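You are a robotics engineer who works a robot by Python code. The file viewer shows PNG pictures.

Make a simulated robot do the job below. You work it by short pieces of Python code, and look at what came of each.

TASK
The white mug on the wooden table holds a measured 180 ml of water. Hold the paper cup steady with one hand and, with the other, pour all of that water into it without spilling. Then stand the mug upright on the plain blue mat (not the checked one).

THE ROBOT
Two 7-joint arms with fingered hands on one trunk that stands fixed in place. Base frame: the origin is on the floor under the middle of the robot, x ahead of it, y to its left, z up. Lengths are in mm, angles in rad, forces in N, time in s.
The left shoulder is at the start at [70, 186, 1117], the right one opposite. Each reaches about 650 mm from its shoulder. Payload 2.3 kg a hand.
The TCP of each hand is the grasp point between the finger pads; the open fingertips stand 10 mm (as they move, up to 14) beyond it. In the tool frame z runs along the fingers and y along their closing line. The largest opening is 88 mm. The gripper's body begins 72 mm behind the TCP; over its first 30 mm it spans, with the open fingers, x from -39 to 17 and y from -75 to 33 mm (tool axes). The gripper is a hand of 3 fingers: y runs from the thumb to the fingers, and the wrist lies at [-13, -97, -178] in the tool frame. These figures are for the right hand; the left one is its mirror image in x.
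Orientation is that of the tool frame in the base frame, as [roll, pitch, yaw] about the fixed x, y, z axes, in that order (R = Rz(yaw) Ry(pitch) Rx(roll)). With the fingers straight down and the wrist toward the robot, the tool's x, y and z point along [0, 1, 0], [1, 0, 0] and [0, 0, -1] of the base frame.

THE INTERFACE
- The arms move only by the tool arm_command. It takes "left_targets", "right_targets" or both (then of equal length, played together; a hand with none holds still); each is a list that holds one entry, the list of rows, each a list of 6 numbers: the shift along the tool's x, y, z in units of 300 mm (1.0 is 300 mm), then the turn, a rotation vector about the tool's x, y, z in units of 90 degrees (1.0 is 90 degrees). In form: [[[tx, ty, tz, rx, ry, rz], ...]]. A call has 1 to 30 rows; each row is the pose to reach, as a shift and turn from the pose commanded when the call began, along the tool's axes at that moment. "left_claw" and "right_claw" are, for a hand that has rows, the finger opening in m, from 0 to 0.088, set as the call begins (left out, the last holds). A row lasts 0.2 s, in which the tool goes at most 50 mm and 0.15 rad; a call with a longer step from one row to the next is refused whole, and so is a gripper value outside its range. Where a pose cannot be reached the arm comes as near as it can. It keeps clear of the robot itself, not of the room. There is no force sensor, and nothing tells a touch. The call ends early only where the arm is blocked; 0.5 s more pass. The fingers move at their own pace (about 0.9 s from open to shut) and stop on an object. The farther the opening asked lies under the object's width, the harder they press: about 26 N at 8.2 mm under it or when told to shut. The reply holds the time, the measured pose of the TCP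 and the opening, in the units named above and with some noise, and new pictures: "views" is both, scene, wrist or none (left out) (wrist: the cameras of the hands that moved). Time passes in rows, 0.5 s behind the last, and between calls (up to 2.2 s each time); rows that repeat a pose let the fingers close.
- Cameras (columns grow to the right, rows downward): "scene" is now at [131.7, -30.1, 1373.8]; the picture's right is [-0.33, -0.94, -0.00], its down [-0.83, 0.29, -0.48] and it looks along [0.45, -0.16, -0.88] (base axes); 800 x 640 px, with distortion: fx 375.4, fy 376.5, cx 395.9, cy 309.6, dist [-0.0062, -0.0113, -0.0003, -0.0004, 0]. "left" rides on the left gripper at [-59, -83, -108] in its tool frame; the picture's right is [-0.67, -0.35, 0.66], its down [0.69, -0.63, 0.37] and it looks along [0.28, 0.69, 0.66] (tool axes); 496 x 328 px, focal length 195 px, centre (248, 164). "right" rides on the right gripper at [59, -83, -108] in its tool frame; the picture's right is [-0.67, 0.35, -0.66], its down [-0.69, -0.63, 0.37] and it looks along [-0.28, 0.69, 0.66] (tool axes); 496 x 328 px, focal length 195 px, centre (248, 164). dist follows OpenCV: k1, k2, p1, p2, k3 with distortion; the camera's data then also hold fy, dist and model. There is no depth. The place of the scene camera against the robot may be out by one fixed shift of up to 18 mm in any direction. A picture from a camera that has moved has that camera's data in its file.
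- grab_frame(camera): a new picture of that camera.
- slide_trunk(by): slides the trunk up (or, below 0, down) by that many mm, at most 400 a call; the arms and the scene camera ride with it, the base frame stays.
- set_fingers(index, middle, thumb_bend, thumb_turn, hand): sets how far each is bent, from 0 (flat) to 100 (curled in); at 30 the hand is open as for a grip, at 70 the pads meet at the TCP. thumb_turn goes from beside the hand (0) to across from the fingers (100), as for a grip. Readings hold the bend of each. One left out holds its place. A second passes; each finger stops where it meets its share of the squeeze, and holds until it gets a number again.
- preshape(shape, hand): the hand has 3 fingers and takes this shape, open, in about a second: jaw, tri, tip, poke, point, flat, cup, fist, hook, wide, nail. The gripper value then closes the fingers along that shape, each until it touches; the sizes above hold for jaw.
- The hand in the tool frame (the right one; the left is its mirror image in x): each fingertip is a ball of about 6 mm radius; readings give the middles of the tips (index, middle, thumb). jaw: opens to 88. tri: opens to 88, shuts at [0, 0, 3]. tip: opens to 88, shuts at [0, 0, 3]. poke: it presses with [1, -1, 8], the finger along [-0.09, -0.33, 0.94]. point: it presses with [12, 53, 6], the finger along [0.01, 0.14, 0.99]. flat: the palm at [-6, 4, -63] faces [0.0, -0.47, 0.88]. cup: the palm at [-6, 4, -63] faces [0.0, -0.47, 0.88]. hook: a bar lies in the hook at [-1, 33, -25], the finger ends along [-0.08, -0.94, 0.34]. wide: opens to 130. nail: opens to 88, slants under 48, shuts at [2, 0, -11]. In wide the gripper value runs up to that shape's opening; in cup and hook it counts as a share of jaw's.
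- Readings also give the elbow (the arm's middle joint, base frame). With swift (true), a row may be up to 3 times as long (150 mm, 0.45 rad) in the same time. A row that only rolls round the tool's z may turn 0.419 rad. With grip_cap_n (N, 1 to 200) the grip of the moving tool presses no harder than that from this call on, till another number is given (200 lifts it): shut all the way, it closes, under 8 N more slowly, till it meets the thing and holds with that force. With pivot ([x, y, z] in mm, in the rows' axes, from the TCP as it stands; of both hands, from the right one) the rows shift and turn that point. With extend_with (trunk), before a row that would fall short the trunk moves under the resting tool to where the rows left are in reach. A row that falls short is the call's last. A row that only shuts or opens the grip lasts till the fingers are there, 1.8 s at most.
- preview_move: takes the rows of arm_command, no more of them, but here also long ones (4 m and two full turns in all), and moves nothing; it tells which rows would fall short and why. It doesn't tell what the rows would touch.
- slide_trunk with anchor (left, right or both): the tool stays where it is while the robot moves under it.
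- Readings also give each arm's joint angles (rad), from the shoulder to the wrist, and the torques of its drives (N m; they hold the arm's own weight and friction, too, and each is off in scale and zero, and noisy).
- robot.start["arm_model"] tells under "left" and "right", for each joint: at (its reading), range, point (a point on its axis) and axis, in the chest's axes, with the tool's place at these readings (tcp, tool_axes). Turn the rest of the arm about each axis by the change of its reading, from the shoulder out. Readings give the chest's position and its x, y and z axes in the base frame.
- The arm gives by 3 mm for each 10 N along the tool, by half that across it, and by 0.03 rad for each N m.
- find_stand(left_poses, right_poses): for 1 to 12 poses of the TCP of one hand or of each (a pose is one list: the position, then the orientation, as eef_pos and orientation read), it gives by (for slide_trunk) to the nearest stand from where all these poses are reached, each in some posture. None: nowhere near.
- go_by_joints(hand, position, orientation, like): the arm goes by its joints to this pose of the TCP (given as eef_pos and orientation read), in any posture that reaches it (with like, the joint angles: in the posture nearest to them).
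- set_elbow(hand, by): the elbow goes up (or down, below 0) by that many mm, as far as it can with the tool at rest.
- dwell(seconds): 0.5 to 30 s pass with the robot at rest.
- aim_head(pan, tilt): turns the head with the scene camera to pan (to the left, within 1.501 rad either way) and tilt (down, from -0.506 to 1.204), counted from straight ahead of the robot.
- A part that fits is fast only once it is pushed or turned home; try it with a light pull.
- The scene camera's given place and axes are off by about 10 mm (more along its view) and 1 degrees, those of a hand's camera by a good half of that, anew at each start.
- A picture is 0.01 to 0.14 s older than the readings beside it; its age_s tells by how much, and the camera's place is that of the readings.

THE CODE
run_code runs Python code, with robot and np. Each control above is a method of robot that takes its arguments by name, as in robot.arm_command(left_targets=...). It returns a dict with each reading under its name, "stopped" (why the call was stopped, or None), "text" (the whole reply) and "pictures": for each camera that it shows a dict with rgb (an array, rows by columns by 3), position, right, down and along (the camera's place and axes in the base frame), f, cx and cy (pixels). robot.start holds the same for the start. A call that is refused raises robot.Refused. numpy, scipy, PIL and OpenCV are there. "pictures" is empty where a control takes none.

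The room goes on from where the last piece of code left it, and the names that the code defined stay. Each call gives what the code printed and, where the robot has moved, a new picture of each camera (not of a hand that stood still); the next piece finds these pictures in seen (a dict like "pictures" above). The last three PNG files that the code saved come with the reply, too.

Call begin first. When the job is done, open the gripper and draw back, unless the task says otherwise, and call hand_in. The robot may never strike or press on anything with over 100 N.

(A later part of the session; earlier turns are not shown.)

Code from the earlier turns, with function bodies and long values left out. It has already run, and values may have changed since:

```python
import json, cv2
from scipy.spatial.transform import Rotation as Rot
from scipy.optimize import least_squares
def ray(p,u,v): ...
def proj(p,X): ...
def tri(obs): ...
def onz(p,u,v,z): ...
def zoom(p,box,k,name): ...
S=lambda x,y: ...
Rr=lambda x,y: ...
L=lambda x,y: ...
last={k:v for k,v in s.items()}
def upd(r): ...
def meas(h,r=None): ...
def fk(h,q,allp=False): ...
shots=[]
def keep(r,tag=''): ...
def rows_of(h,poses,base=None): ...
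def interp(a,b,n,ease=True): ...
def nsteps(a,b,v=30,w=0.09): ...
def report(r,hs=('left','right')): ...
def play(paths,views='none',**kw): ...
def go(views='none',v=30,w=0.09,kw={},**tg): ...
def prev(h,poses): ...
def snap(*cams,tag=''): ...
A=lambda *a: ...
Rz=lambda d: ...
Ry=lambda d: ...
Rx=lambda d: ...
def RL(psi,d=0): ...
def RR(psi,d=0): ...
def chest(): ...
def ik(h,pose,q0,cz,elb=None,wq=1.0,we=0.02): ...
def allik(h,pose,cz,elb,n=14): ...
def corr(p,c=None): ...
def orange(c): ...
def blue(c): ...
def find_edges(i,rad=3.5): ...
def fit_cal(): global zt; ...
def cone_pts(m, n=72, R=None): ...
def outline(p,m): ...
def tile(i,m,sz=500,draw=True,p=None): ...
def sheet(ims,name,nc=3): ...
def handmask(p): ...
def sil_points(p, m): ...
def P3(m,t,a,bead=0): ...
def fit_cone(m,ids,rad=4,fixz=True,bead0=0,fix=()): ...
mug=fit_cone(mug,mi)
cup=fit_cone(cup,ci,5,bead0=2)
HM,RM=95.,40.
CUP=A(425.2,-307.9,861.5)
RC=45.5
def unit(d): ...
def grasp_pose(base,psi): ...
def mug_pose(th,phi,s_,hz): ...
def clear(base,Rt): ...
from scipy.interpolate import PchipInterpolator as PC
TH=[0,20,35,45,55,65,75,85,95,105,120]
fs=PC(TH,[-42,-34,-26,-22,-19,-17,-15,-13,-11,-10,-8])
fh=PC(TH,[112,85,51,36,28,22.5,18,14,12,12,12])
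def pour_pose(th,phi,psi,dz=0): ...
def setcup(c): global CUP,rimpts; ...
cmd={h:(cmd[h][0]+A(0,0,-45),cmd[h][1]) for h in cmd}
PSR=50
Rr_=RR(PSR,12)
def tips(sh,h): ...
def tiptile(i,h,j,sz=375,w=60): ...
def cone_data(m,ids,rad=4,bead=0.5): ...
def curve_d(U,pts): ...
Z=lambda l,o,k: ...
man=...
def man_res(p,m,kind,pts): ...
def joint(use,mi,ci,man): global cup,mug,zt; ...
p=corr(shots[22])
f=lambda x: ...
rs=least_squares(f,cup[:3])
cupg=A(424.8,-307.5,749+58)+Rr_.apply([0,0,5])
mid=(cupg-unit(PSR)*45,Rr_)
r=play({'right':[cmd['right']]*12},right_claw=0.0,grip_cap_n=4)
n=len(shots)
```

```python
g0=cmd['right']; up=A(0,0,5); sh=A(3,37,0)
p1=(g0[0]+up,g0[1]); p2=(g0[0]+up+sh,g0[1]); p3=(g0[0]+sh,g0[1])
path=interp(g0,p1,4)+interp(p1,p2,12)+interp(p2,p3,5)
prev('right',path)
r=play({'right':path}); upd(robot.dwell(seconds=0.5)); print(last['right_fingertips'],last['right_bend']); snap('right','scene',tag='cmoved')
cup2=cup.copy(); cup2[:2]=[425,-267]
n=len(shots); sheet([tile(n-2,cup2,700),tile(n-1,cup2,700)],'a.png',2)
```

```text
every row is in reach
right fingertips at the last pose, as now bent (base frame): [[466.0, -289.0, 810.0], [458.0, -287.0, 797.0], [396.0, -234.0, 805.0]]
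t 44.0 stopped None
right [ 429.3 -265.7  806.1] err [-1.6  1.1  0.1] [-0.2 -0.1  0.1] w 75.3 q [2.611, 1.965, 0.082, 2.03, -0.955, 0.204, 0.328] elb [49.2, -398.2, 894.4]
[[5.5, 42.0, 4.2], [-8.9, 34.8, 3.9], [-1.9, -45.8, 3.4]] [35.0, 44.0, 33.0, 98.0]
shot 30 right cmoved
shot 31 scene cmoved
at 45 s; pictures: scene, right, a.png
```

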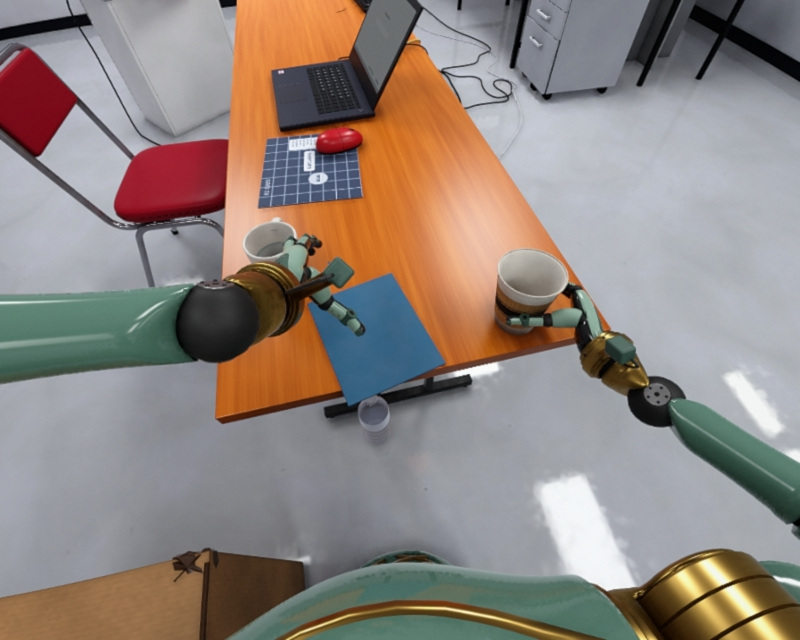

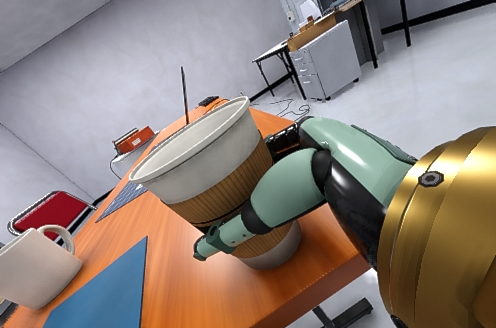

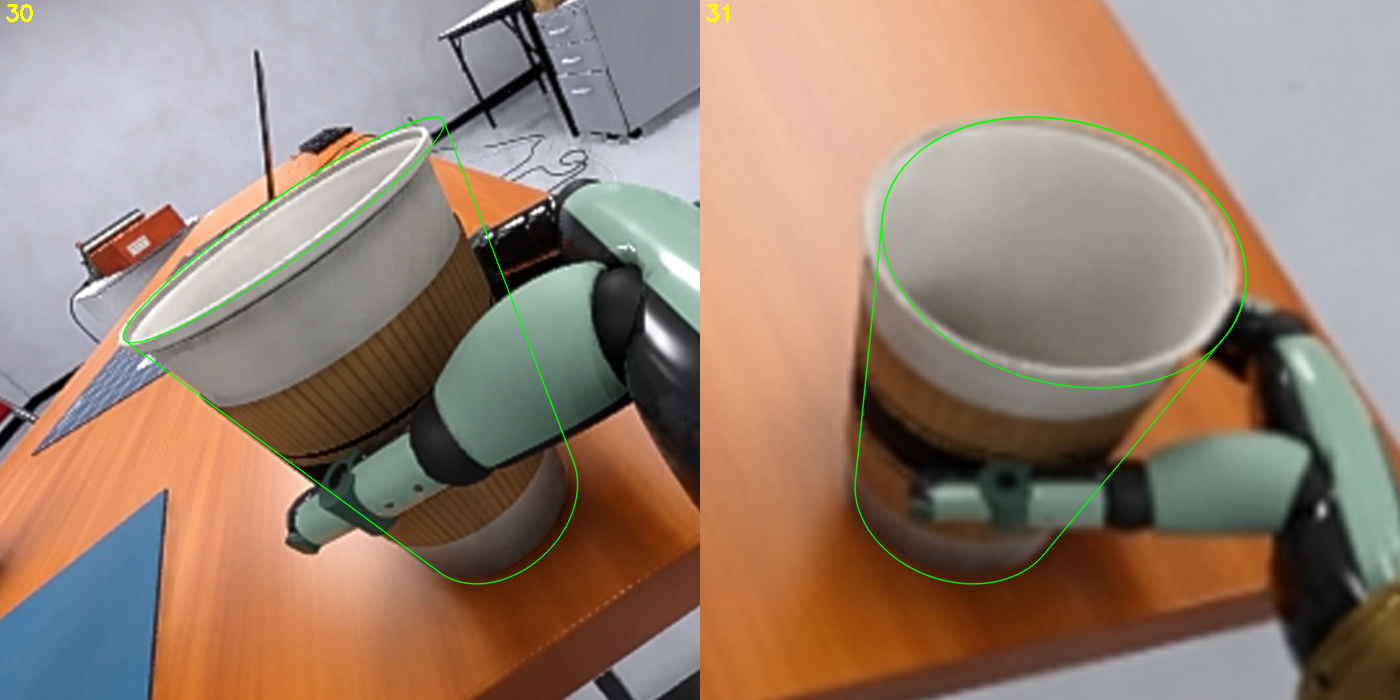

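```python
def tile_inv(i,m,sz,pts):
    p=corr(shots[i]); o,t=outline(p,m); c=(o.max(0)+o.min(0))/2; w=np.ptp(o,axis=0).max()*1.5; k=sz/w
    return (np.array(pts,float)-sz/2)/k+c
def gen_curves(p,base,Rt,shape,kind):
    h,rb,rt,bead=shape
    if kind in('rim','base'):
        a_=np.linspace(0,2*np.pi,121); r_=rt+bead if kind=='rim' else rb
        return proj(p,base+Rt.apply(np.stack([r_*np.cos(a_),r_*np.sin(a_),0*a_+(h if kind=='rim' else 0)],1)))
    C=Rt.inv().apply(p['position']-base); a0=np.arctan2(C[1],C[0]); rc=rb+(rt-rb)*C[2]/h; al=np.arccos(min(.99,rc/np.hypot(C[0],C[1])))
    return proj(p,base+Rt.apply([[r_*np.cos(a_),r_*np.sin(a_),z_] for r_,a_,z_ in[(rt,a0+al,h),(rb,a0+al,0),(rb,a0-al,0),(rt,a0-al,h)]]))
def fit_pose(base,Rt,shape,ob,tilt_sd=5):
    def f(x):
        R_=Rt*Rot.from_rotvec([x[3],x[4],0])
        return np.concatenate([curve_d(gen_curves(corr(shots[i]),x[:3],R_,shape,k),np.array(pts)) for i,k,pts in ob]+[x[3:5]/np.radians(tilt_sd)*.5,(x[:3]-base)/30])
    rs=least_squares(f,np.r_[base,0,0],x_scale=[1,1,1,.02,.02],loss='soft_l1'); x=rs.x; R_=Rt*Rot.from_rotvec([x[3],x[4],0])
    print('base',x[:3].round(1),'axis',R_.apply([0,0,1]).round(3),'top',(x[:3]+R_.apply([0,0,shape[0]])).round(1),'res',np.abs(rs.fun[:-5]).mean().round(2)); return x[:3],R_
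CS=(111.5,29.2,43.7,1.7)
ob=[(30,'rim',tile_inv(30,cup2,700,[(119,336),(135,310),(180,268),(270,201),(340,160),(400,131),(423,127),(190,315),(300,252),(380,190)])),
(30,'wall',tile_inv(30,cup2,700,[(165,370),(197,394),(436,170),(452,208)])),(30,'base',tile_inv(30,cup2,700,[(440,570),(480,576),(530,556),(565,500)])),
(31,'rim',tile_inv(31,cup2,700,[(165,212),(185,160),(250,122),(330,119),(440,156),(510,212),(534,265),(515,325),(450,368),(380,377),(280,352),(195,288)])),
(31,'base',tile_inv(31,cup2,700,[(150,490),(180,542),(260,573),(325,556)])),(31,'wall',tile_inv(31,cup2,700,[(165,245),(147,470),(472,375)]))]
cb,cR=fit_pose(A(425,-267,749),Rot.identity(),CS,ob)
fit_pose(A(425,-267,749),Rot.identity(),CS,ob[:3],.1);fit_pose(A(425,-267,749),Rot.identity(),CS,ob[3:],.1)
```

```text
base [ 427.7 -264.8  748.6] axis [ 0.015 -0.     1.   ] top [ 429.4 -264.8  860. ] res 1.08
base [ 430.1 -263.6  748.3] axis [0.006 0.    1.   ] top [ 430.7 -263.6  859.8] res 1.17
base [ 435.1 -270.6  738.3] axis [ 0.002 -0.001  1.   ] top [ 435.3 -270.7  849.8] res 0.75
at 45 s; pictures: none, as the robot has not moved
```

```python
p=corr(shots[29]); rd=shots[29]['rd']; pp,RRr=np.array(rd['right_eef_pos']),Rot.from_euler('xyz',rd['right_orientation'])
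def on_tool_plane(p,u,v,pp,R_,x0=0):
    o,d=ray(p,u,v); o=R_.inv().apply(o-pp); d=R_.inv().apply(d); return (o+d*(x0-o[0])/d[0]).round(1)
for nm,(x_,y_) in dict(tip=(360,875),joint=(512,875),j2=(750,885),base=(1080,850),fingerknuckle=(1030,560),palm=(1080,750)).items():
    print(nm,on_tool_plane(p,500+x_/10-.5,230+y_/10-.5,pp,RRr))
print('cup in tool',RRr.inv().apply(A(428.5-2.2,-264.5-37.1,807)-pp).round(1))
```

```text
tip [  0.  -49.2   2.5]
joint [  0. -43. -16.]
j2 [ -0.  -35.2 -44.6]
base [ -0.  -16.6 -81.4]
fingerknuckle [  0.   33.4 -66.6]
palm [  0.    0.6 -78.5]
cup in tool [ 1.1 -1.4  0.2]
at 45 s; pictures: none, as the robot has not moved
```

```python
setcup(A(428.5,-264.5,860.3)); GH=42.; DEP=9.
def hand_balls(h,pose):
    ch=[[(0,-51,3,7),(0,-46,-16,10),(0,-38,-45,9),(0,-18,-81,14)],[(5,46,3,7),(5,54,-30,8),(5,35,-66,10)],[(-9,46,3,7),(-10,54,-30,8),(-10,35,-66,10)],[(-6,20,-75,20),(-11,-35,-100,35),(-13,-97,-178,36)],[(59,-83,-108,22),(10,-60,-125,10)]]
    out=[]
    for c in ch:
        c=np.array(c,float)
        for k in range(len(c)-1):
            for t in np.linspace(0,1,6): out.append(c[k]*(1-t)+c[k+1]*t)
    o=np.array(out)
    if h=='left': o[:,0]*=-1
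    return pose[0]+pose[1].apply(o[:,:3]),o[:,3]
def mugdist(X,base,Rt):
    q=Rt.inv().apply(X-base); dr=np.hypot(q[:,0],q[:,1])-RM; dz=np.maximum(q[:,2]-HM,-q[:,2]); return np.hypot(np.maximum(dr,0),np.maximum(dz,0))+np.minimum(np.maximum(dr,dz),0)
def cupdist(X):
    r_=np.hypot(X[:,0]-CUP[0],X[:,1]-CUP[1]); dz=X[:,2]-CUP[2]; return np.where(dz>0,np.hypot(np.maximum(r_-RC,0),dz),np.minimum(np.hypot(r_-RC,dz),r_-(43.7+dz*.13)))
XR,rR=hand_balls('right',cmd['right'])
PSI,PHI=-87,-145
q=A(0.95,-0.2,2.0,1.0,0,0.5,-1)
for th in range(0,121,10):
    P=pour_pose(th,PHI,PSI); X,r_=hand_balls('left',P); b,Rt=mug_pose(th,PHI,fs(th),fh(th))
    q,e,E,W=ik('left',P,q,981,elb=A(250,250,950),wq=.3,we=.01)
    print(th,'mug-cup %.0f hand-cup %.0f hand-hand %.0f mug-rhand %.0f hand-table %.0f'%(clear(b,Rt),(cupdist(X)-r_).min(),(np.linalg.norm(X[:,None]-XR[None],axis=2)-r_[:,None]-rR[None]).min(),(mugdist(XR,b,Rt)-rR).min(),(X[:,2]-r_).min()-749),q.round(2),round(e,1),P[0].round())
```

```text
0 mug-cup 17 hand-cup 50 hand-hand 107 mug-rhand 71 hand-table 143 [ 1.42 -0.14  1.62  1.06  0.28  0.37 -0.55] 0.0 [ 496. -226.  917.]
10 mug-cup 12 hand-cup 37 hand-hand 100 mug-rhand 70 hand-table 143 [ 1.42 -0.14  1.61  1.06  0.19  0.38 -0.62] 0.0 [ 500. -223.  913.]
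20 mug-cup 18 hand-cup 23 hand-hand 91 mug-rhand 70 hand-table 134 [ 1.41 -0.14  1.59  1.05  0.06  0.39 -0.67] 0.0 [ 503. -221.  906.]
30 mug-cup 16 hand-cup 4 hand-hand 77 mug-rhand 69 hand-table 113 [ 1.39 -0.15  1.55  1.05 -0.11  0.41 -0.66] 0.0 [ 504. -221.  892.]
40 mug-cup 11 hand-cup 4 hand-hand 70 mug-rhand 68 hand-table 98 [ 1.38 -0.16  1.52  1.04 -0.24  0.44 -0.7 ] 0.0 [ 503. -221.  884.]
50 mug-cup 8 hand-cup 10 hand-hand 71 mug-rhand 68 hand-table 93 [ 1.37 -0.16  1.52  1.06 -0.31  0.47 -0.81] 0.0 [ 503. -222.  884.]
60 mug-cup 8 hand-cup 14 hand-hand 73 mug-rhand 69 hand-table 93 [ 1.38 -0.17  1.52  1.08 -0.35  0.51 -0.95] 0.0 [ 501. -223.  889.]
70 mug-cup 9 hand-cup 15 hand-hand 77 mug-rhand 69 hand-table 97 [ 1.38 -0.17  1.53  1.11 -0.39  0.54 -1.1 ] 0.0 [ 498. -225.  895.]
80 mug-cup 10 hand-cup 16 hand-hand 77 mug-rhand 67 hand-table 101 [ 1.38 -0.18  1.53  1.13 -0.42  0.57 -1.25] 0.0 [ 494. -228.  901.]
90 mug-cup 13 hand-cup 17 hand-hand 72 mug-rhand 66 hand-table 107 [ 1.38 -0.2   1.54  1.15 -0.45  0.59 -1.4 ] 0.0 [ 487. -232.  908.]
100 mug-cup 18 hand-cup 19 hand-hand 69 mug-rhand 65 hand-table 111 [ 1.39 -0.21  1.54  1.18 -0.47  0.61 -1.57] 0.0 [ 481. -237.  917.]
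110 mug-cup 24 hand-cup 24 hand-hand 68 mug-rhand 65 hand-table 106 [ 1.39 -0.23  1.55  1.2  -0.49  0.63 -1.74] 0.0 [ 473. -243.  924.]
120 mug-cup 28 hand-cup 29 hand-hand 67 mug-rhand 65 hand-table 101 [ 1.39 -0.25  1.55  1.21 -0.52  0.64 -1.9 ] 0.0 [ 464. -249.  930.]
at 45 s; pictures: none, as the robot has not moved
```

```python
fs=PC(TH,[-48,-40,-30,-23,-19,-17,-15,-13,-11,-10,-8]); fh=PC(TH,[118,97,65,41,29,22.5,18,14,12,11,11])
print([(th,round((cupdist(hand_balls('left',pour_pose(th,PHI,PSI))[0])-r_).min())) for th in range(0,70,5)])
P0_=pour_pose(0,PHI,PSI,15)
path=interp(cmd['left'],P0_,16)
prev('left',path[1::2]+[pour_pose(t,PHI,PSI,15) for t in range(10,121,10)])
r=play({'left':path},left_claw=0.082)
for seg in (np.linspace(0,45,11)[1:],np.linspace(45,75,11)[1:],np.linspace(75,100,7)[1:],np.linspace(100,120,6)[1:]):
    t0=last['time_s']; r=play({'left':[pour_pose(t,PHI,PSI,15) for t in seg]}); print(seg[-1],last['time_s']-t0,last['chest position'],last['right_eef_pos'])
    if r['stopped']: break
snap('left','right','scene',tag='dry')
```

```text
[(0, 56), (5, 52), (10, 47), (15, 41), (20, 35), (25, 28), (30, 19), (35, 11), (40, 5), (45, 7), (50, 10), (55, 12), (60, 13), (65, 15)]
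every row is in reach
left fingertips at the last pose, as now bent (base frame): [[446.0, -292.0, 999.0], [455.0, -285.0, 1007.0], [455.0, -193.0, 898.0]]
t 48.8 stopped None
left [ 500.6 -223.   941. ] err [-0.4 -0.2  2.6] [-0.2 -0.2  0. ] w 81.3 q [1.58, -0.086, 1.478, 1.136, 0.279, 0.365, -0.319] elb [295.7, 143.4, 983.5]
t 51.3 stopped None
left [ 502.1 -218.3  903.8] err [-1.8  2.5  1.3] [-0.2 -0.2 -0.1] w 81.3 q [1.555, -0.12, 1.351, 1.164, -0.211, 0.525, -0.562] elb [295.7, 134.7, 972.5]
45.0 2.5 [3.4, -3.8, 978.8] [429.3, -265.9, 805.8]
t 53.6 stopped None
left [ 495.  -224.4  913.4] err [-1.   2.   0.2] [ 0.   0.2 -0.2] w 81.3 q [1.695, -0.188, 1.176, 1.216, -0.293, 0.675, -0.773] elb [289.2, 123.1, 1001.5]
75.0 2.3000000000000043 [3.2, -4.0, 978.8] [429.2, -266.0, 805.8]
t 55.3 stopped None
left [ 478.8 -235.7  933. ] err [-1.8  1.4  2. ] [-0.1 -0.  -0. ] w 81.3 q [1.819, -0.265, 1.077, 1.274, -0.297, 0.792, -1.033] elb [283.0, 106.3, 1021.8]
100.0 1.6999999999999957 [4.2, -3.2, 978.8] [429.2, -266.0, 805.8]
t 56.7 stopped None
left [ 462.2 -246.2  946.7] err [-1.6  2.7  2.4] [ 0.2 -0.2 -0. ] w 81.3 q [1.855, -0.316, 1.068, 1.304, -0.316, 0.845, -1.34] elb [280.0, 93.6, 1032.2]
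120.0 1.4000000000000057 [2.4, -3.7, 982.3] [429.1, -266.0, 805.8]
shot 32 left dry
shot 33 right dry
shot 34 scene dry
at 57 s; pictures: scene, left
```

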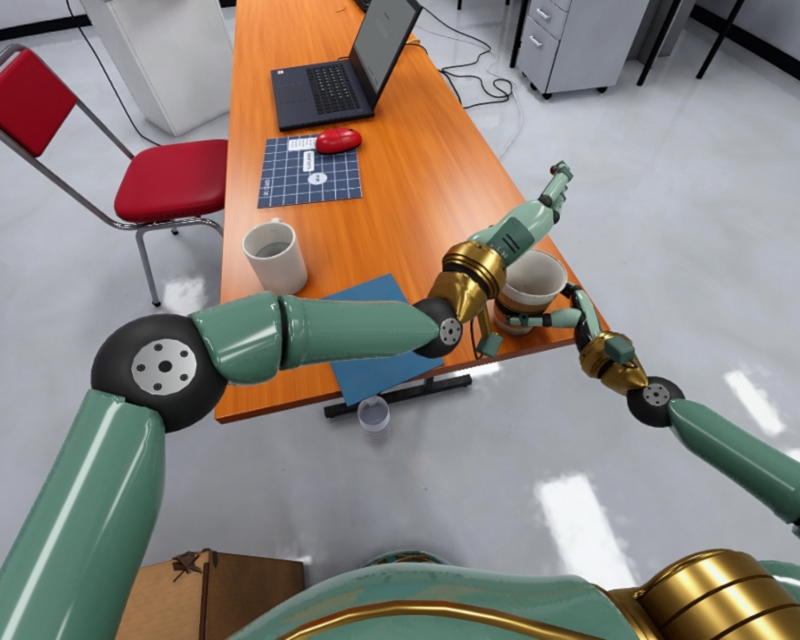

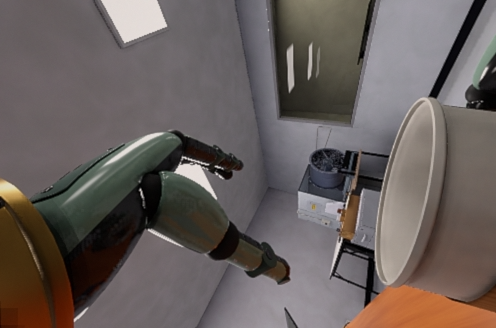

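```python
r=play({'left':[pour_pose(t,PHI,PSI,15) for t in np.linspace(120,0,25)[1:]]})
PIT=15; GH=43.; PSG=-35
MB=A(590.4,78.0,749); G=grasp_pose(MB,PSG)
so=(G[0]-unit(PSG)*85+A(0,0,15),G[1]); hi=(so[0]+A(-15,-10,125),G[1])
path=interp(cmd['left'],hi,24)
prev('left',path[2::3]+interp(hi,so,4)+interp(so,G,4))
r=play({'left':path},left_claw=0.125); r=go(left=so,v=18); upd(robot.dwell(seconds=0.5)); snap('left','right','scene',tag='mso')
n=len(shots); sheet([tile(n-3,mug),tile(n-2,mug),tile(n-1,mug)],'a.png')
```

```text
t 61.9 stopped None
left [ 500.  -221.2  940.6] err [-1.   1.6  2.2] [-0.2 -0.1 -0.2] w 81.3 q [1.545, -0.082, 1.539, 1.138, 0.328, 0.374, -0.433] elb [297.1, 143.4, 972.0]
every row is in reach
left fingertips at the last pose, as now bent (base frame): [[627.0, 108.0, 795.0], [625.0, 113.0, 782.0], [572.0, 35.0, 791.0]]
t 67.5 stopped None
left [511.9 112.3 930.9] err [-1.   0.5  1.2] [-0.1  0.1 -0.2] w 124.4 q [1.431, 0.817, 1.67, 2.176, 0.134, 1.417, -0.241] elb [241.0, 337.4, 953.4]
t 70.4 stopped None
left [528.5 123.  806.3] err [0.6 1.2 1.6] [-0.1  0.1 -0.2] w 124.4 q [1.131, 0.764, 1.503, 1.902, -0.298, 1.216, 0.024] elb [235.0, 329.9, 899.1]
shot 35 left mso
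shot 36 right mso
shot 37 scene mso
at 71 s; pictures: scene, left, a.png
```

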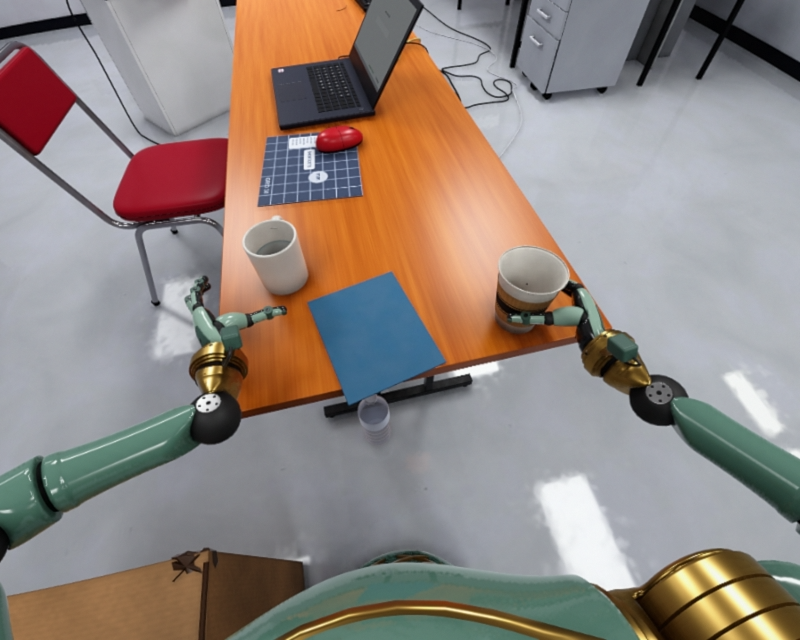

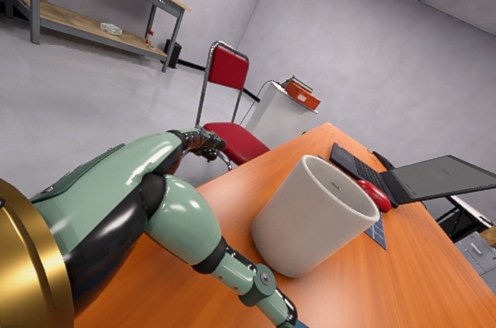

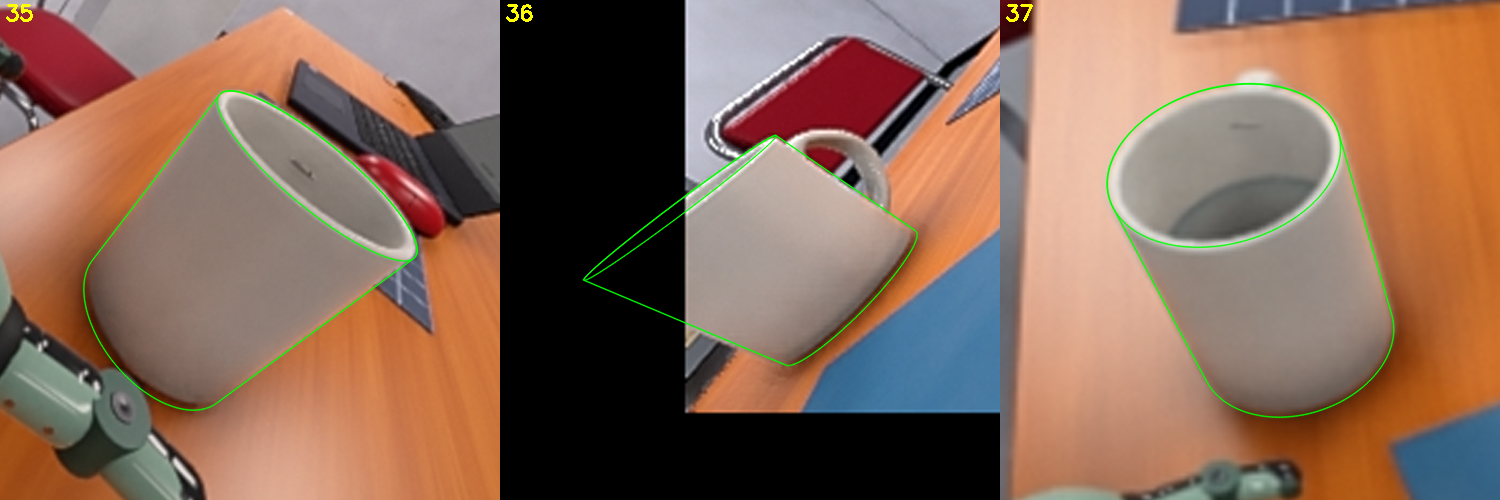

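```python
G=(G[0]-A(0.5,1,0.5),G[1])
mid=(G[0]-unit(PSG)*40+A(0,0,4),G[1])
r=go(left=mid,v=12); r=go(left=G,v=9); upd(robot.dwell(seconds=0.5)); snap('left','right','scene',tag='min')
n=len(shots); sheet([tile(n-3,mug),tile(n-2,mug),tile(n-1,mug),tile(n-1,np.r_[CUP[:2],cup[2:]],draw=False)],'a.png',2)
```

```text
t 72.5 stopped None
left [563.3  97.2 794.2] err [-1.   2.2  1. ] [-0.1  0.1 -0.2] w 124.4 q [1.145, 0.578, 1.503, 1.639, -0.283, 1.14, 0.047] elb [256.4, 291.9, 893.9]
t 74.5 stopped None
left [596.8  73.2 789.9] err [-0.2  1.2  0.7] [-0.1 -0.  -0.1] w 124.4 q [1.171, 0.412, 1.504, 1.375, -0.255, 1.04, 0.059] elb [271.2, 255.4, 891.6]
shot 38 left min
shot 39 right min
shot 40 scene min
at 75 s; pictures: scene, left, a.png
```

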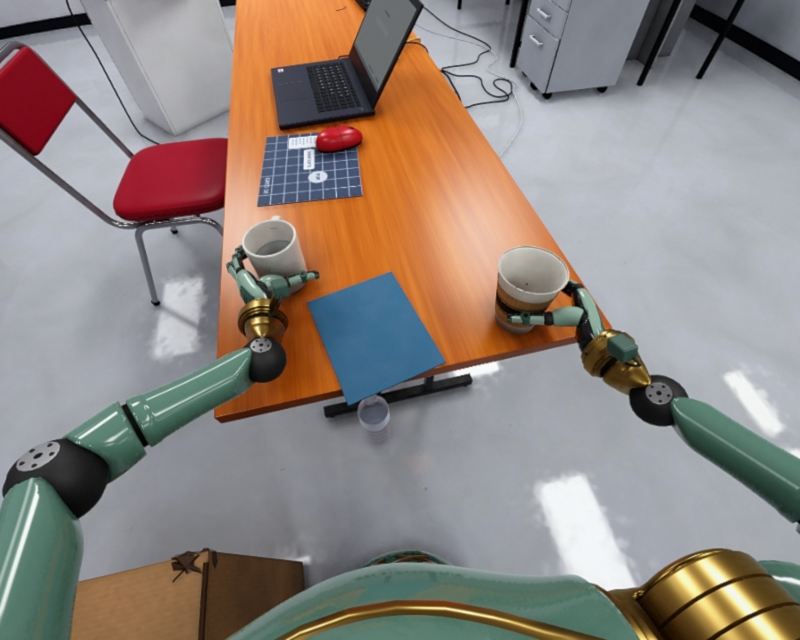

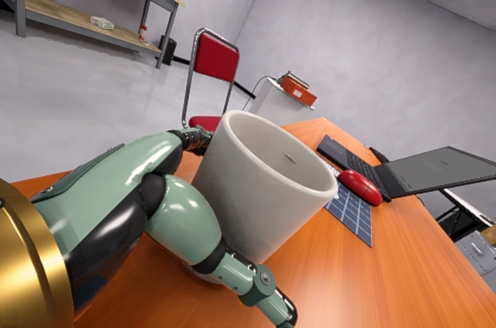

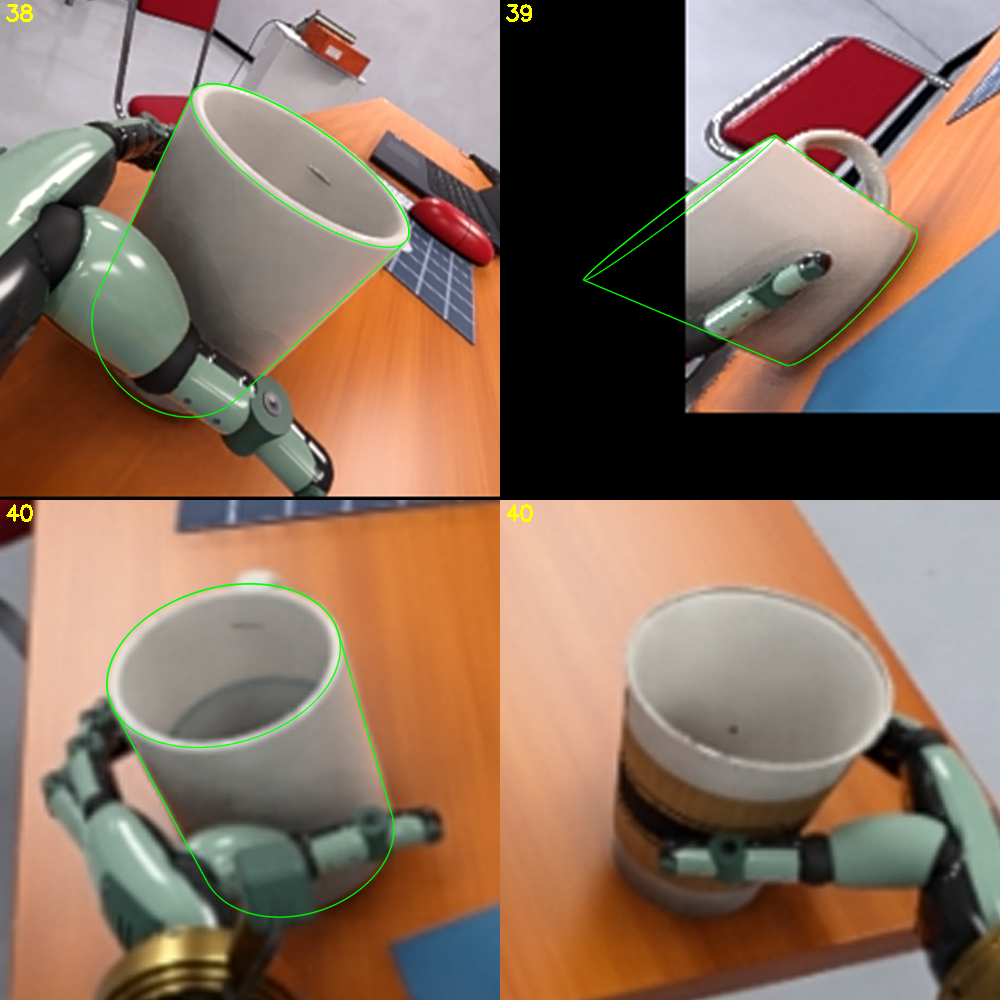

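```python
for i in(28,30,33,36,39): print(i,shots[i]['rd']['right_fingertips'],shots[i]['rd']['right_grip_width'],shots[i]['rd']['right_bend'],shots[i]['rd']['right_eef_pos'])
print(proj(corr(shots[40]),tips(shots[40],'right')))
sheet([cv2.resize(shots[i]['rgb'][85:285,115:315],None,fx=3.5,fy=3.5,interpolation=cv2.INTER_CUBIC) for i in(28,30,33,39)],'a.png',2)
```

```text
28 [[4.4, 42.8, 3.3], [-8.9, 34.8, 3.9], [0.6, -46.1, 2.7]] 74.6 [35.0, 43.0, 34.0, 98.0] [427.1, -302.8, 806.0]
30 [[5.5, 42.0, 4.2], [-8.9, 34.8, 3.9], [-1.9, -45.8, 3.4]] 75.3 [35.0, 44.0, 33.0, 98.0] [429.3, -265.7, 806.0]
33 [[4.7, 40.7, 4.6], [-8.1, 35.5, 4.7], [-0.7, -44.6, 2.9]] 73.4 [38.0, 44.0, 33.0, 98.0] [429.1, -266.0, 805.8]
36 [[4.7, 40.7, 4.6], [-8.1, 35.5, 4.7], [0.0, -43.8, 2.7]] 73.3 [38.0, 44.0, 33.0, 98.0] [429.3, -265.6, 806.0]
39 [[4.7, 40.7, 4.6], [-8.1, 35.5, 4.7], [0.0, -43.8, 2.7]] 73.3 [38.0, 44.0, 33.0, 98.0] [429.4, -265.6, 805.9]
[[528.11273487 271.46588241]
 [526.61196976 279.99261712]
 [511.34486038 316.42400983]]
at 75 s; pictures: a.png
```

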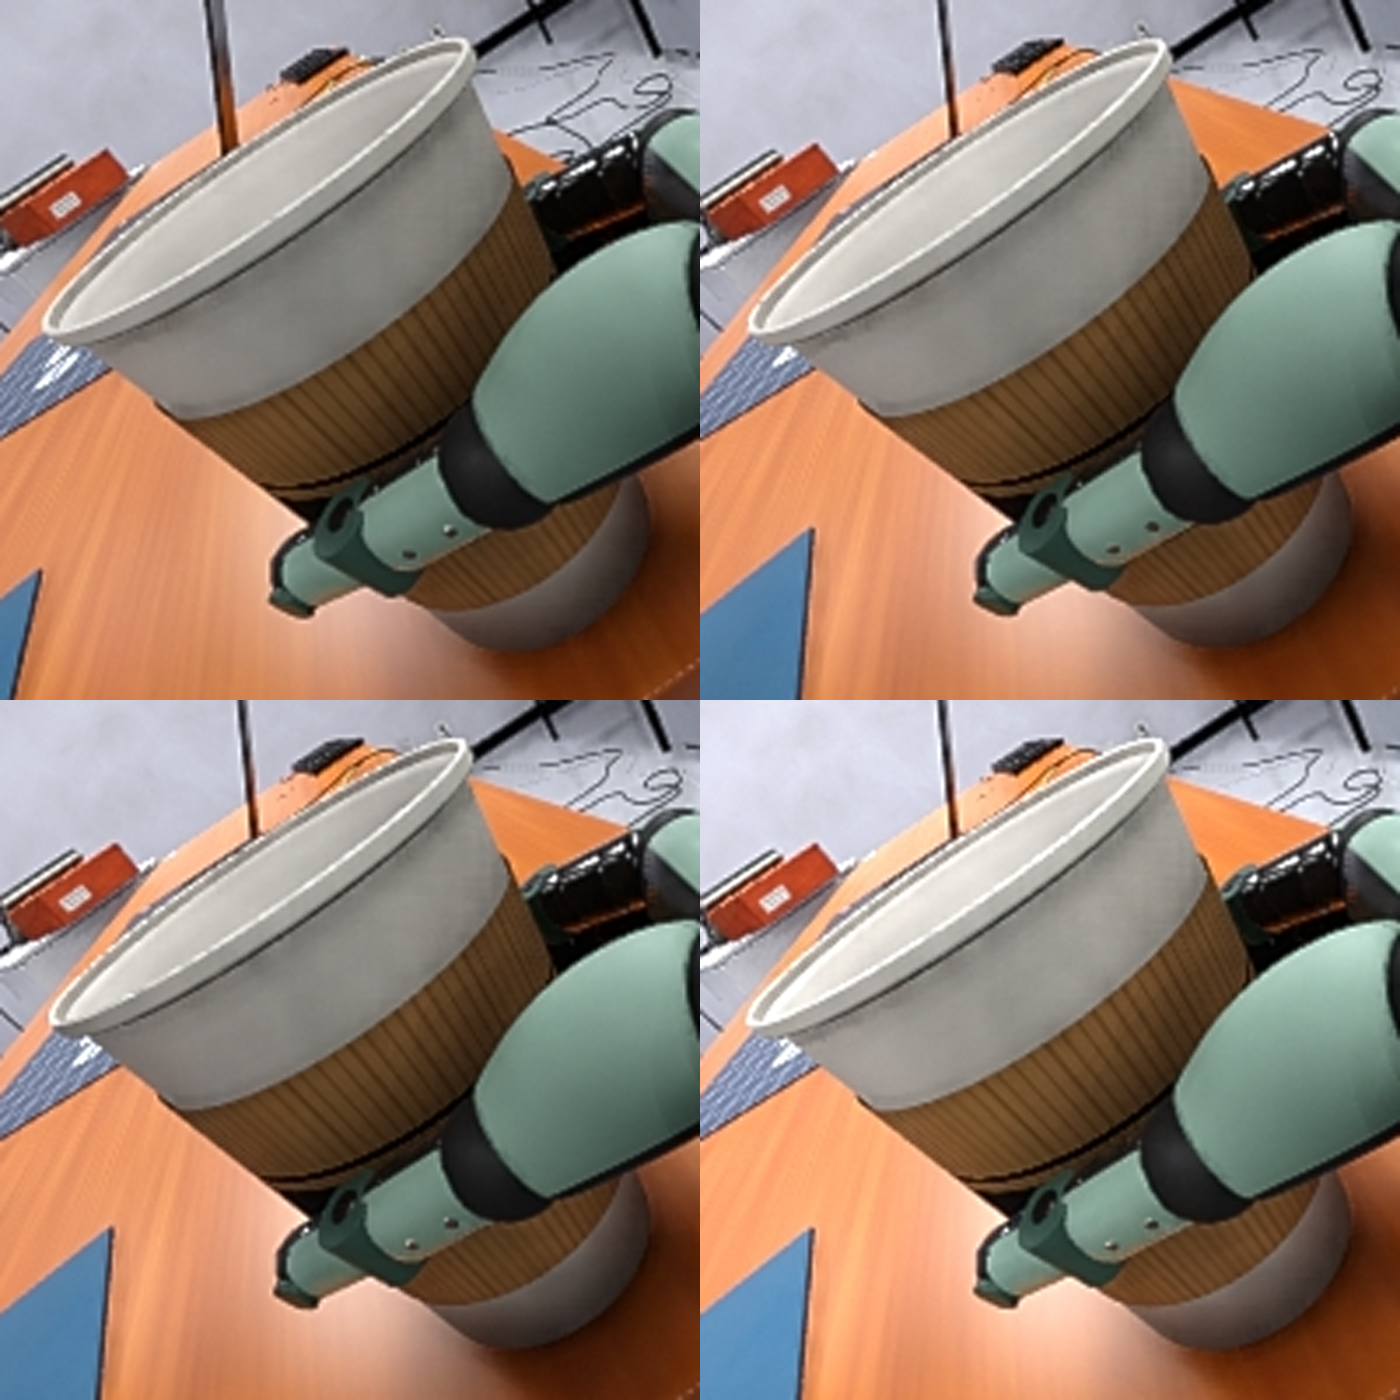

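```python
def lr(): print('L',last['left_grip_width'],last['left_fingertips'],last['left_bend'],'| R',last['right_grip_width'],last['right_bend'])
r=play({'left':[cmd['left']]*14},left_claw=0.0,grip_cap_n=6); lr(); snap('left',tag='m6')
r=play({'left':[cmd['left']]*8},left_claw=0.0,grip_cap_n=24); lr()
snap('left','right','scene',tag='mgrip')
n=len(shots); sheet([tile(n-4,mug),tile(n-3,mug),tile(n-2,mug),tile(n-1,mug)],'a.png',2)
```

```text
t 80.2 stopped None
left [596.8  73.4 790.4] err [-0.2  1.4  1.2] [-0.1 -0.1 -0.2] w 77.3 q [1.171, 0.412, 1.506, 1.375, -0.253, 1.038, 0.058] elb [270.9, 257.0, 890.6]
L 77.3 [[-5.0, 47.9, 3.1], [8.5, 40.7, 2.6], [0.1, -49.3, 1.2]] [31.0, 39.0, 35.0, 98.0] | R 73.1 [38.0, 44.0, 33.0, 98.0]
shot 41 left m6
t 81.9 stopped None
left [596.6  73.3 790.1] err [-0.4  1.3  0.9] [-0.1 -0.1 -0.2] w 81.6 q [1.171, 0.412, 1.504, 1.374, -0.255, 1.037, 0.059] elb [270.9, 257.0, 890.6]
L 81.6 [[-4.9, 40.6, 4.3], [9.2, 39.6, 3.7], [0.6, -44.7, 2.5]] [38.0, 39.0, 35.0, 98.0] | R 73.1 [38.0, 44.0, 33.0, 98.0]
shot 42 left mgrip
shot 43 right mgrip
shot 44 scene mgrip
at 82 s; pictures: scene, left, a.png
```

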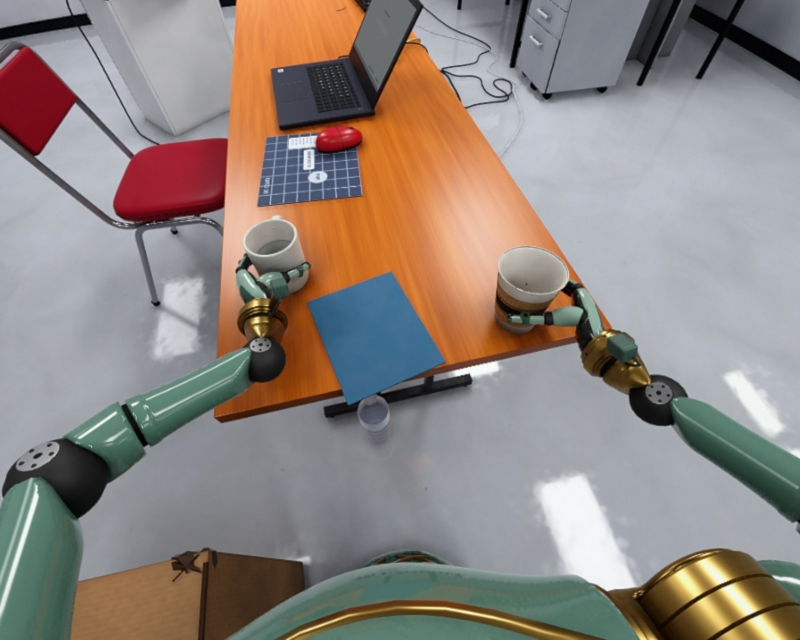

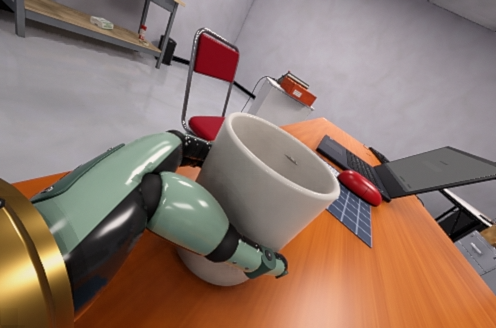

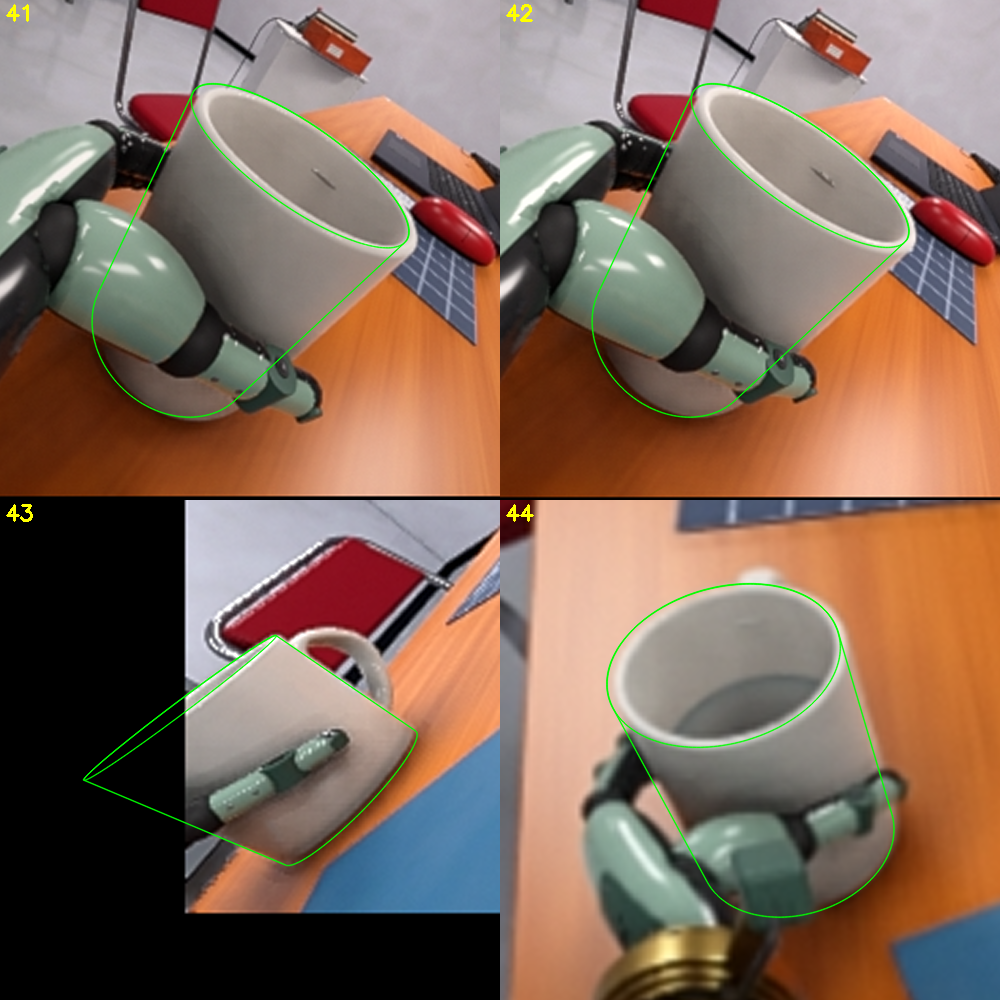

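```python
Gm=meas('left')
r=go(left=(G[0]+A(0,0,25),G[1]),v=5); upd(robot.dwell(seconds=1.5)); lr(); report(r,['left'])
snap('left','right','scene',tag='mlift'); n=len(shots)
sheet([cv2.resize(shots[i]['rgb'][100:300,160:360],None,fx=4,fy=4,interpolation=cv2.INTER_CUBIC) for i in(42,n-3)],'a.png',2)
```

```text
t 83.7 stopped None
left [597.3  73.6 814.6] err [0.3 1.6 0.4] [-0.2 -0.  -0.1] w 76.5 q [1.23, 0.443, 1.515, 1.457, -0.18, 1.079, -0.002] elb [274.9, 263.2, 908.2]
L 76.5 [[-4.2, 42.6, 3.9], [9.6, 39.5, 3.9], [1.3, -43.4, 3.7]] [36.0, 38.0, 33.0, 99.0] | R 73.1 [38.0, 44.0, 33.0, 98.0]
t 83.7 stopped None
left [597.3  73.4 814.4] err [0.3 1.4 0.2] [-0.1 -0.  -0.2] w 76.5 q [1.23, 0.443, 1.515, 1.457, -0.182, 1.077, 0.0] elb [274.9, 263.2, 908.2]
shot 45 left mlift
shot 46 right mlift
shot 47 scene mlift
at 85 s; pictures: scene, left, a.png
```

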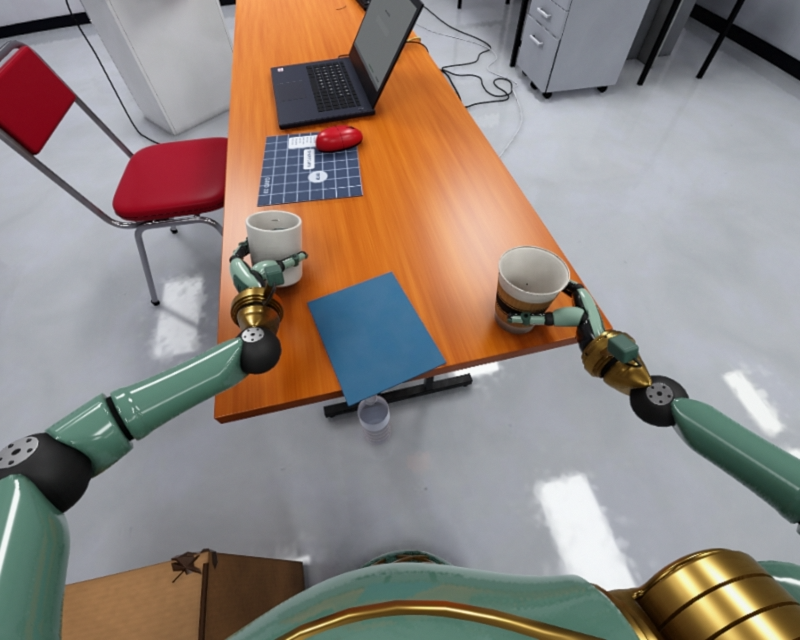

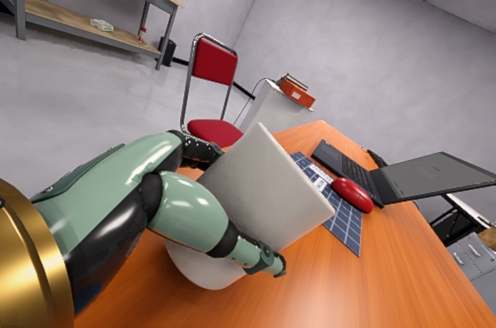

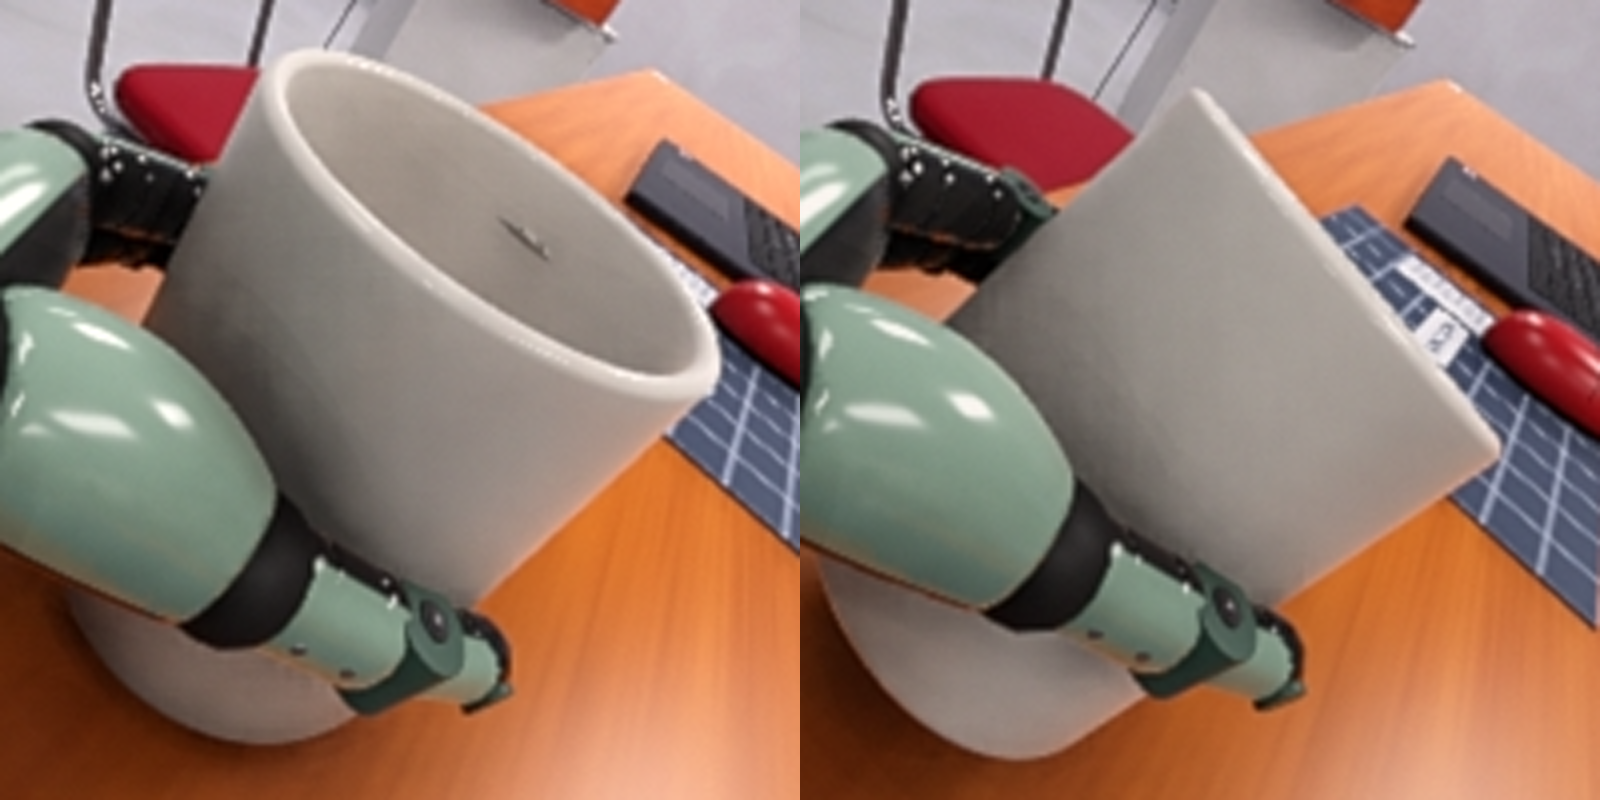

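```python
MS=(95.,38.2,39.9,0.3)
zz=lambda l:(np.array(l,float)-[800,0])/4+[160,100]-.5
ob=[(45,'rim',zz([(1200,90),(1245,140),(1320,228),(1400,325),(1470,412),(1497,445)])),(45,'wall',zz([(1150,135),(1050,228),(960,315),(1460,485),(1350,558),(1280,603),(1130,700)])),(45,'base',zz([(830,620),(880,695),(950,745),(1020,760)]))]
mb,mR=fit_pose(A(591,76,770),Rot.identity(),MS,ob,30)
ax=mR.apply([0,0,1]); print('tilt',np.degrees(np.arccos(ax[2])),'toward',np.degrees(np.arctan2(ax[1],ax[0])),'lowest',mb[2]-38*np.hypot(ax[0],ax[1]))
pp,Rl=meas('left'); print('in tool base',Rl.inv().apply(mb-pp).round(1),Rl.inv().apply(ax).round(3))
def draw_pose(i,base,Rt,shape,sz=500,wmin=0):
    p=corr(shots[i]); cs=[gen_curves(p,base,Rt,shape,k) for k in('rim','base','wall')]; o=np.vstack(cs); c=(o.max(0)+o.min(0))/2; w=max(wmin,np.ptp(o,axis=0).max()*1.6); k=sz/w
    Mx=np.array([[k,0,sz/2-k*c[0]],[0,k,sz/2-k*c[1]]]); im=cv2.warpAffine(p['rgb'],Mx,(sz,sz),flags=cv2.INTER_CUBIC)
    for q in(cs[0],cs[1],cs[2][:2],cs[2][2:]): cv2.polylines(im,[np.round((q@Mx[:,:2].T+Mx[:,2])*16).astype(np.int32)],False,(0,255,0),1,cv2.LINE_AA,4)
    cv2.putText(im,str(i),(5,20),0,.7,(255,255,0),2); return im
sheet([draw_pose(i,mb,mR,MS) for i in(45,46,47)],'a.png')
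```

```text
base [582.   85.2 769.9] axis [ 0.301 -0.208  0.931] top [610.6  65.4 858.3] res 0.28
tilt 21.46141184641722 toward -34.6846556558591 lowest 755.9787263662537
in tool base [48.   0.8 -7.2] [-0.994  0.002  0.114]
at 85 s; pictures: a.png
```

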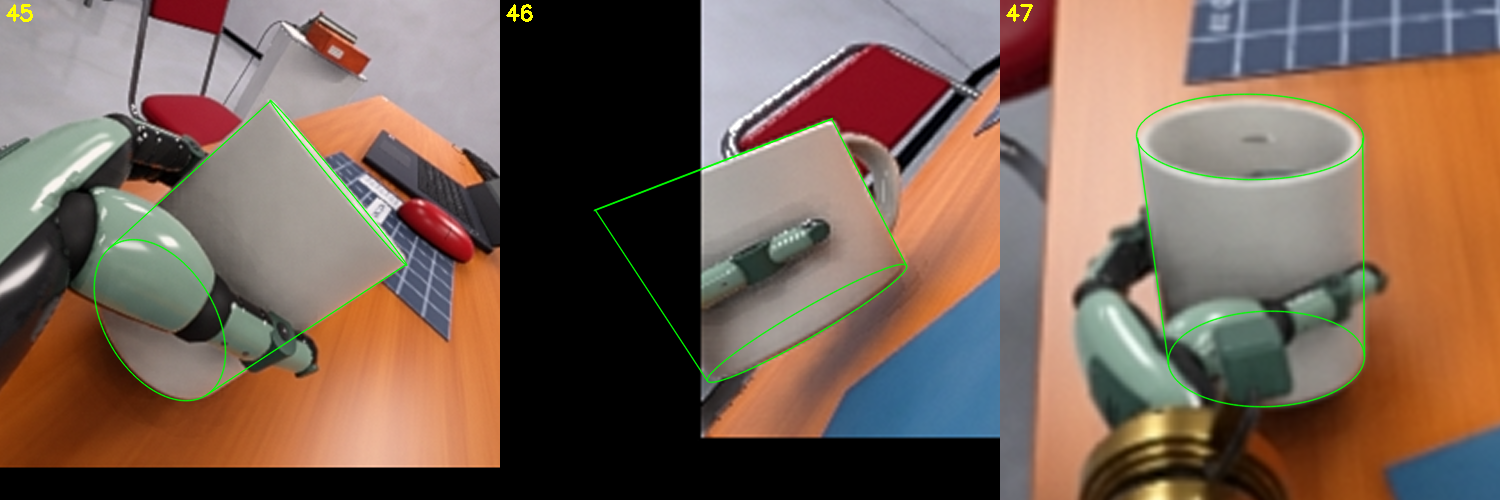

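```python
snap('left',tag='chk'); n=len(shots)
d=np.abs(shots[n-1]['rgb'].astype(int)-shots[45]['rgb'].astype(int))[100:300,160:360].mean(); print('diff',d)
bt=Rl.inv().apply(mb-pp); Rt_=Rl.inv()*mR
R7=RL(PSG,7); r=go(left=(cmd['left'][0],R7),w=0.025); upd(robot.dwell(seconds=0.5)); lr()
snap('left','right','scene',tag='lev'); pp,Rl=meas('left'); n=len(shots)
mb,mR=pp+Rl.apply(bt),Rl*Rt_; print(mb,mR.apply([0,0,1]))
sheet([draw_pose(i,mb,mR,MS) for i in(n-3,n-2,n-1)],'a.png')
```

```text
shot 48 left chk
diff 1.850175
t 87.4 stopped None
left [596.9  73.4 815. ] err [-0.1  1.4  0.8] [-0.2  0.1 -0.2] w 76.6 q [1.138, 0.431, 1.559, 1.408, -0.4, 1.054, 0.166] elb [266.5, 259.5, 885.4]
L 76.6 [[-4.2, 42.6, 3.9], [9.6, 39.5, 3.9], [2.1, -44.5, 2.4]] [36.0, 38.0, 33.0, 99.0] | R 73.1 [38.0, 44.0, 34.0, 98.0]
shot 49 left lev
shot 50 right lev
shot 51 scene lev
[586.77916373  81.45255878 768.03416798] [ 0.19465011 -0.1287763   0.97238264]
at 88 s; pictures: scene, left, a.png
```

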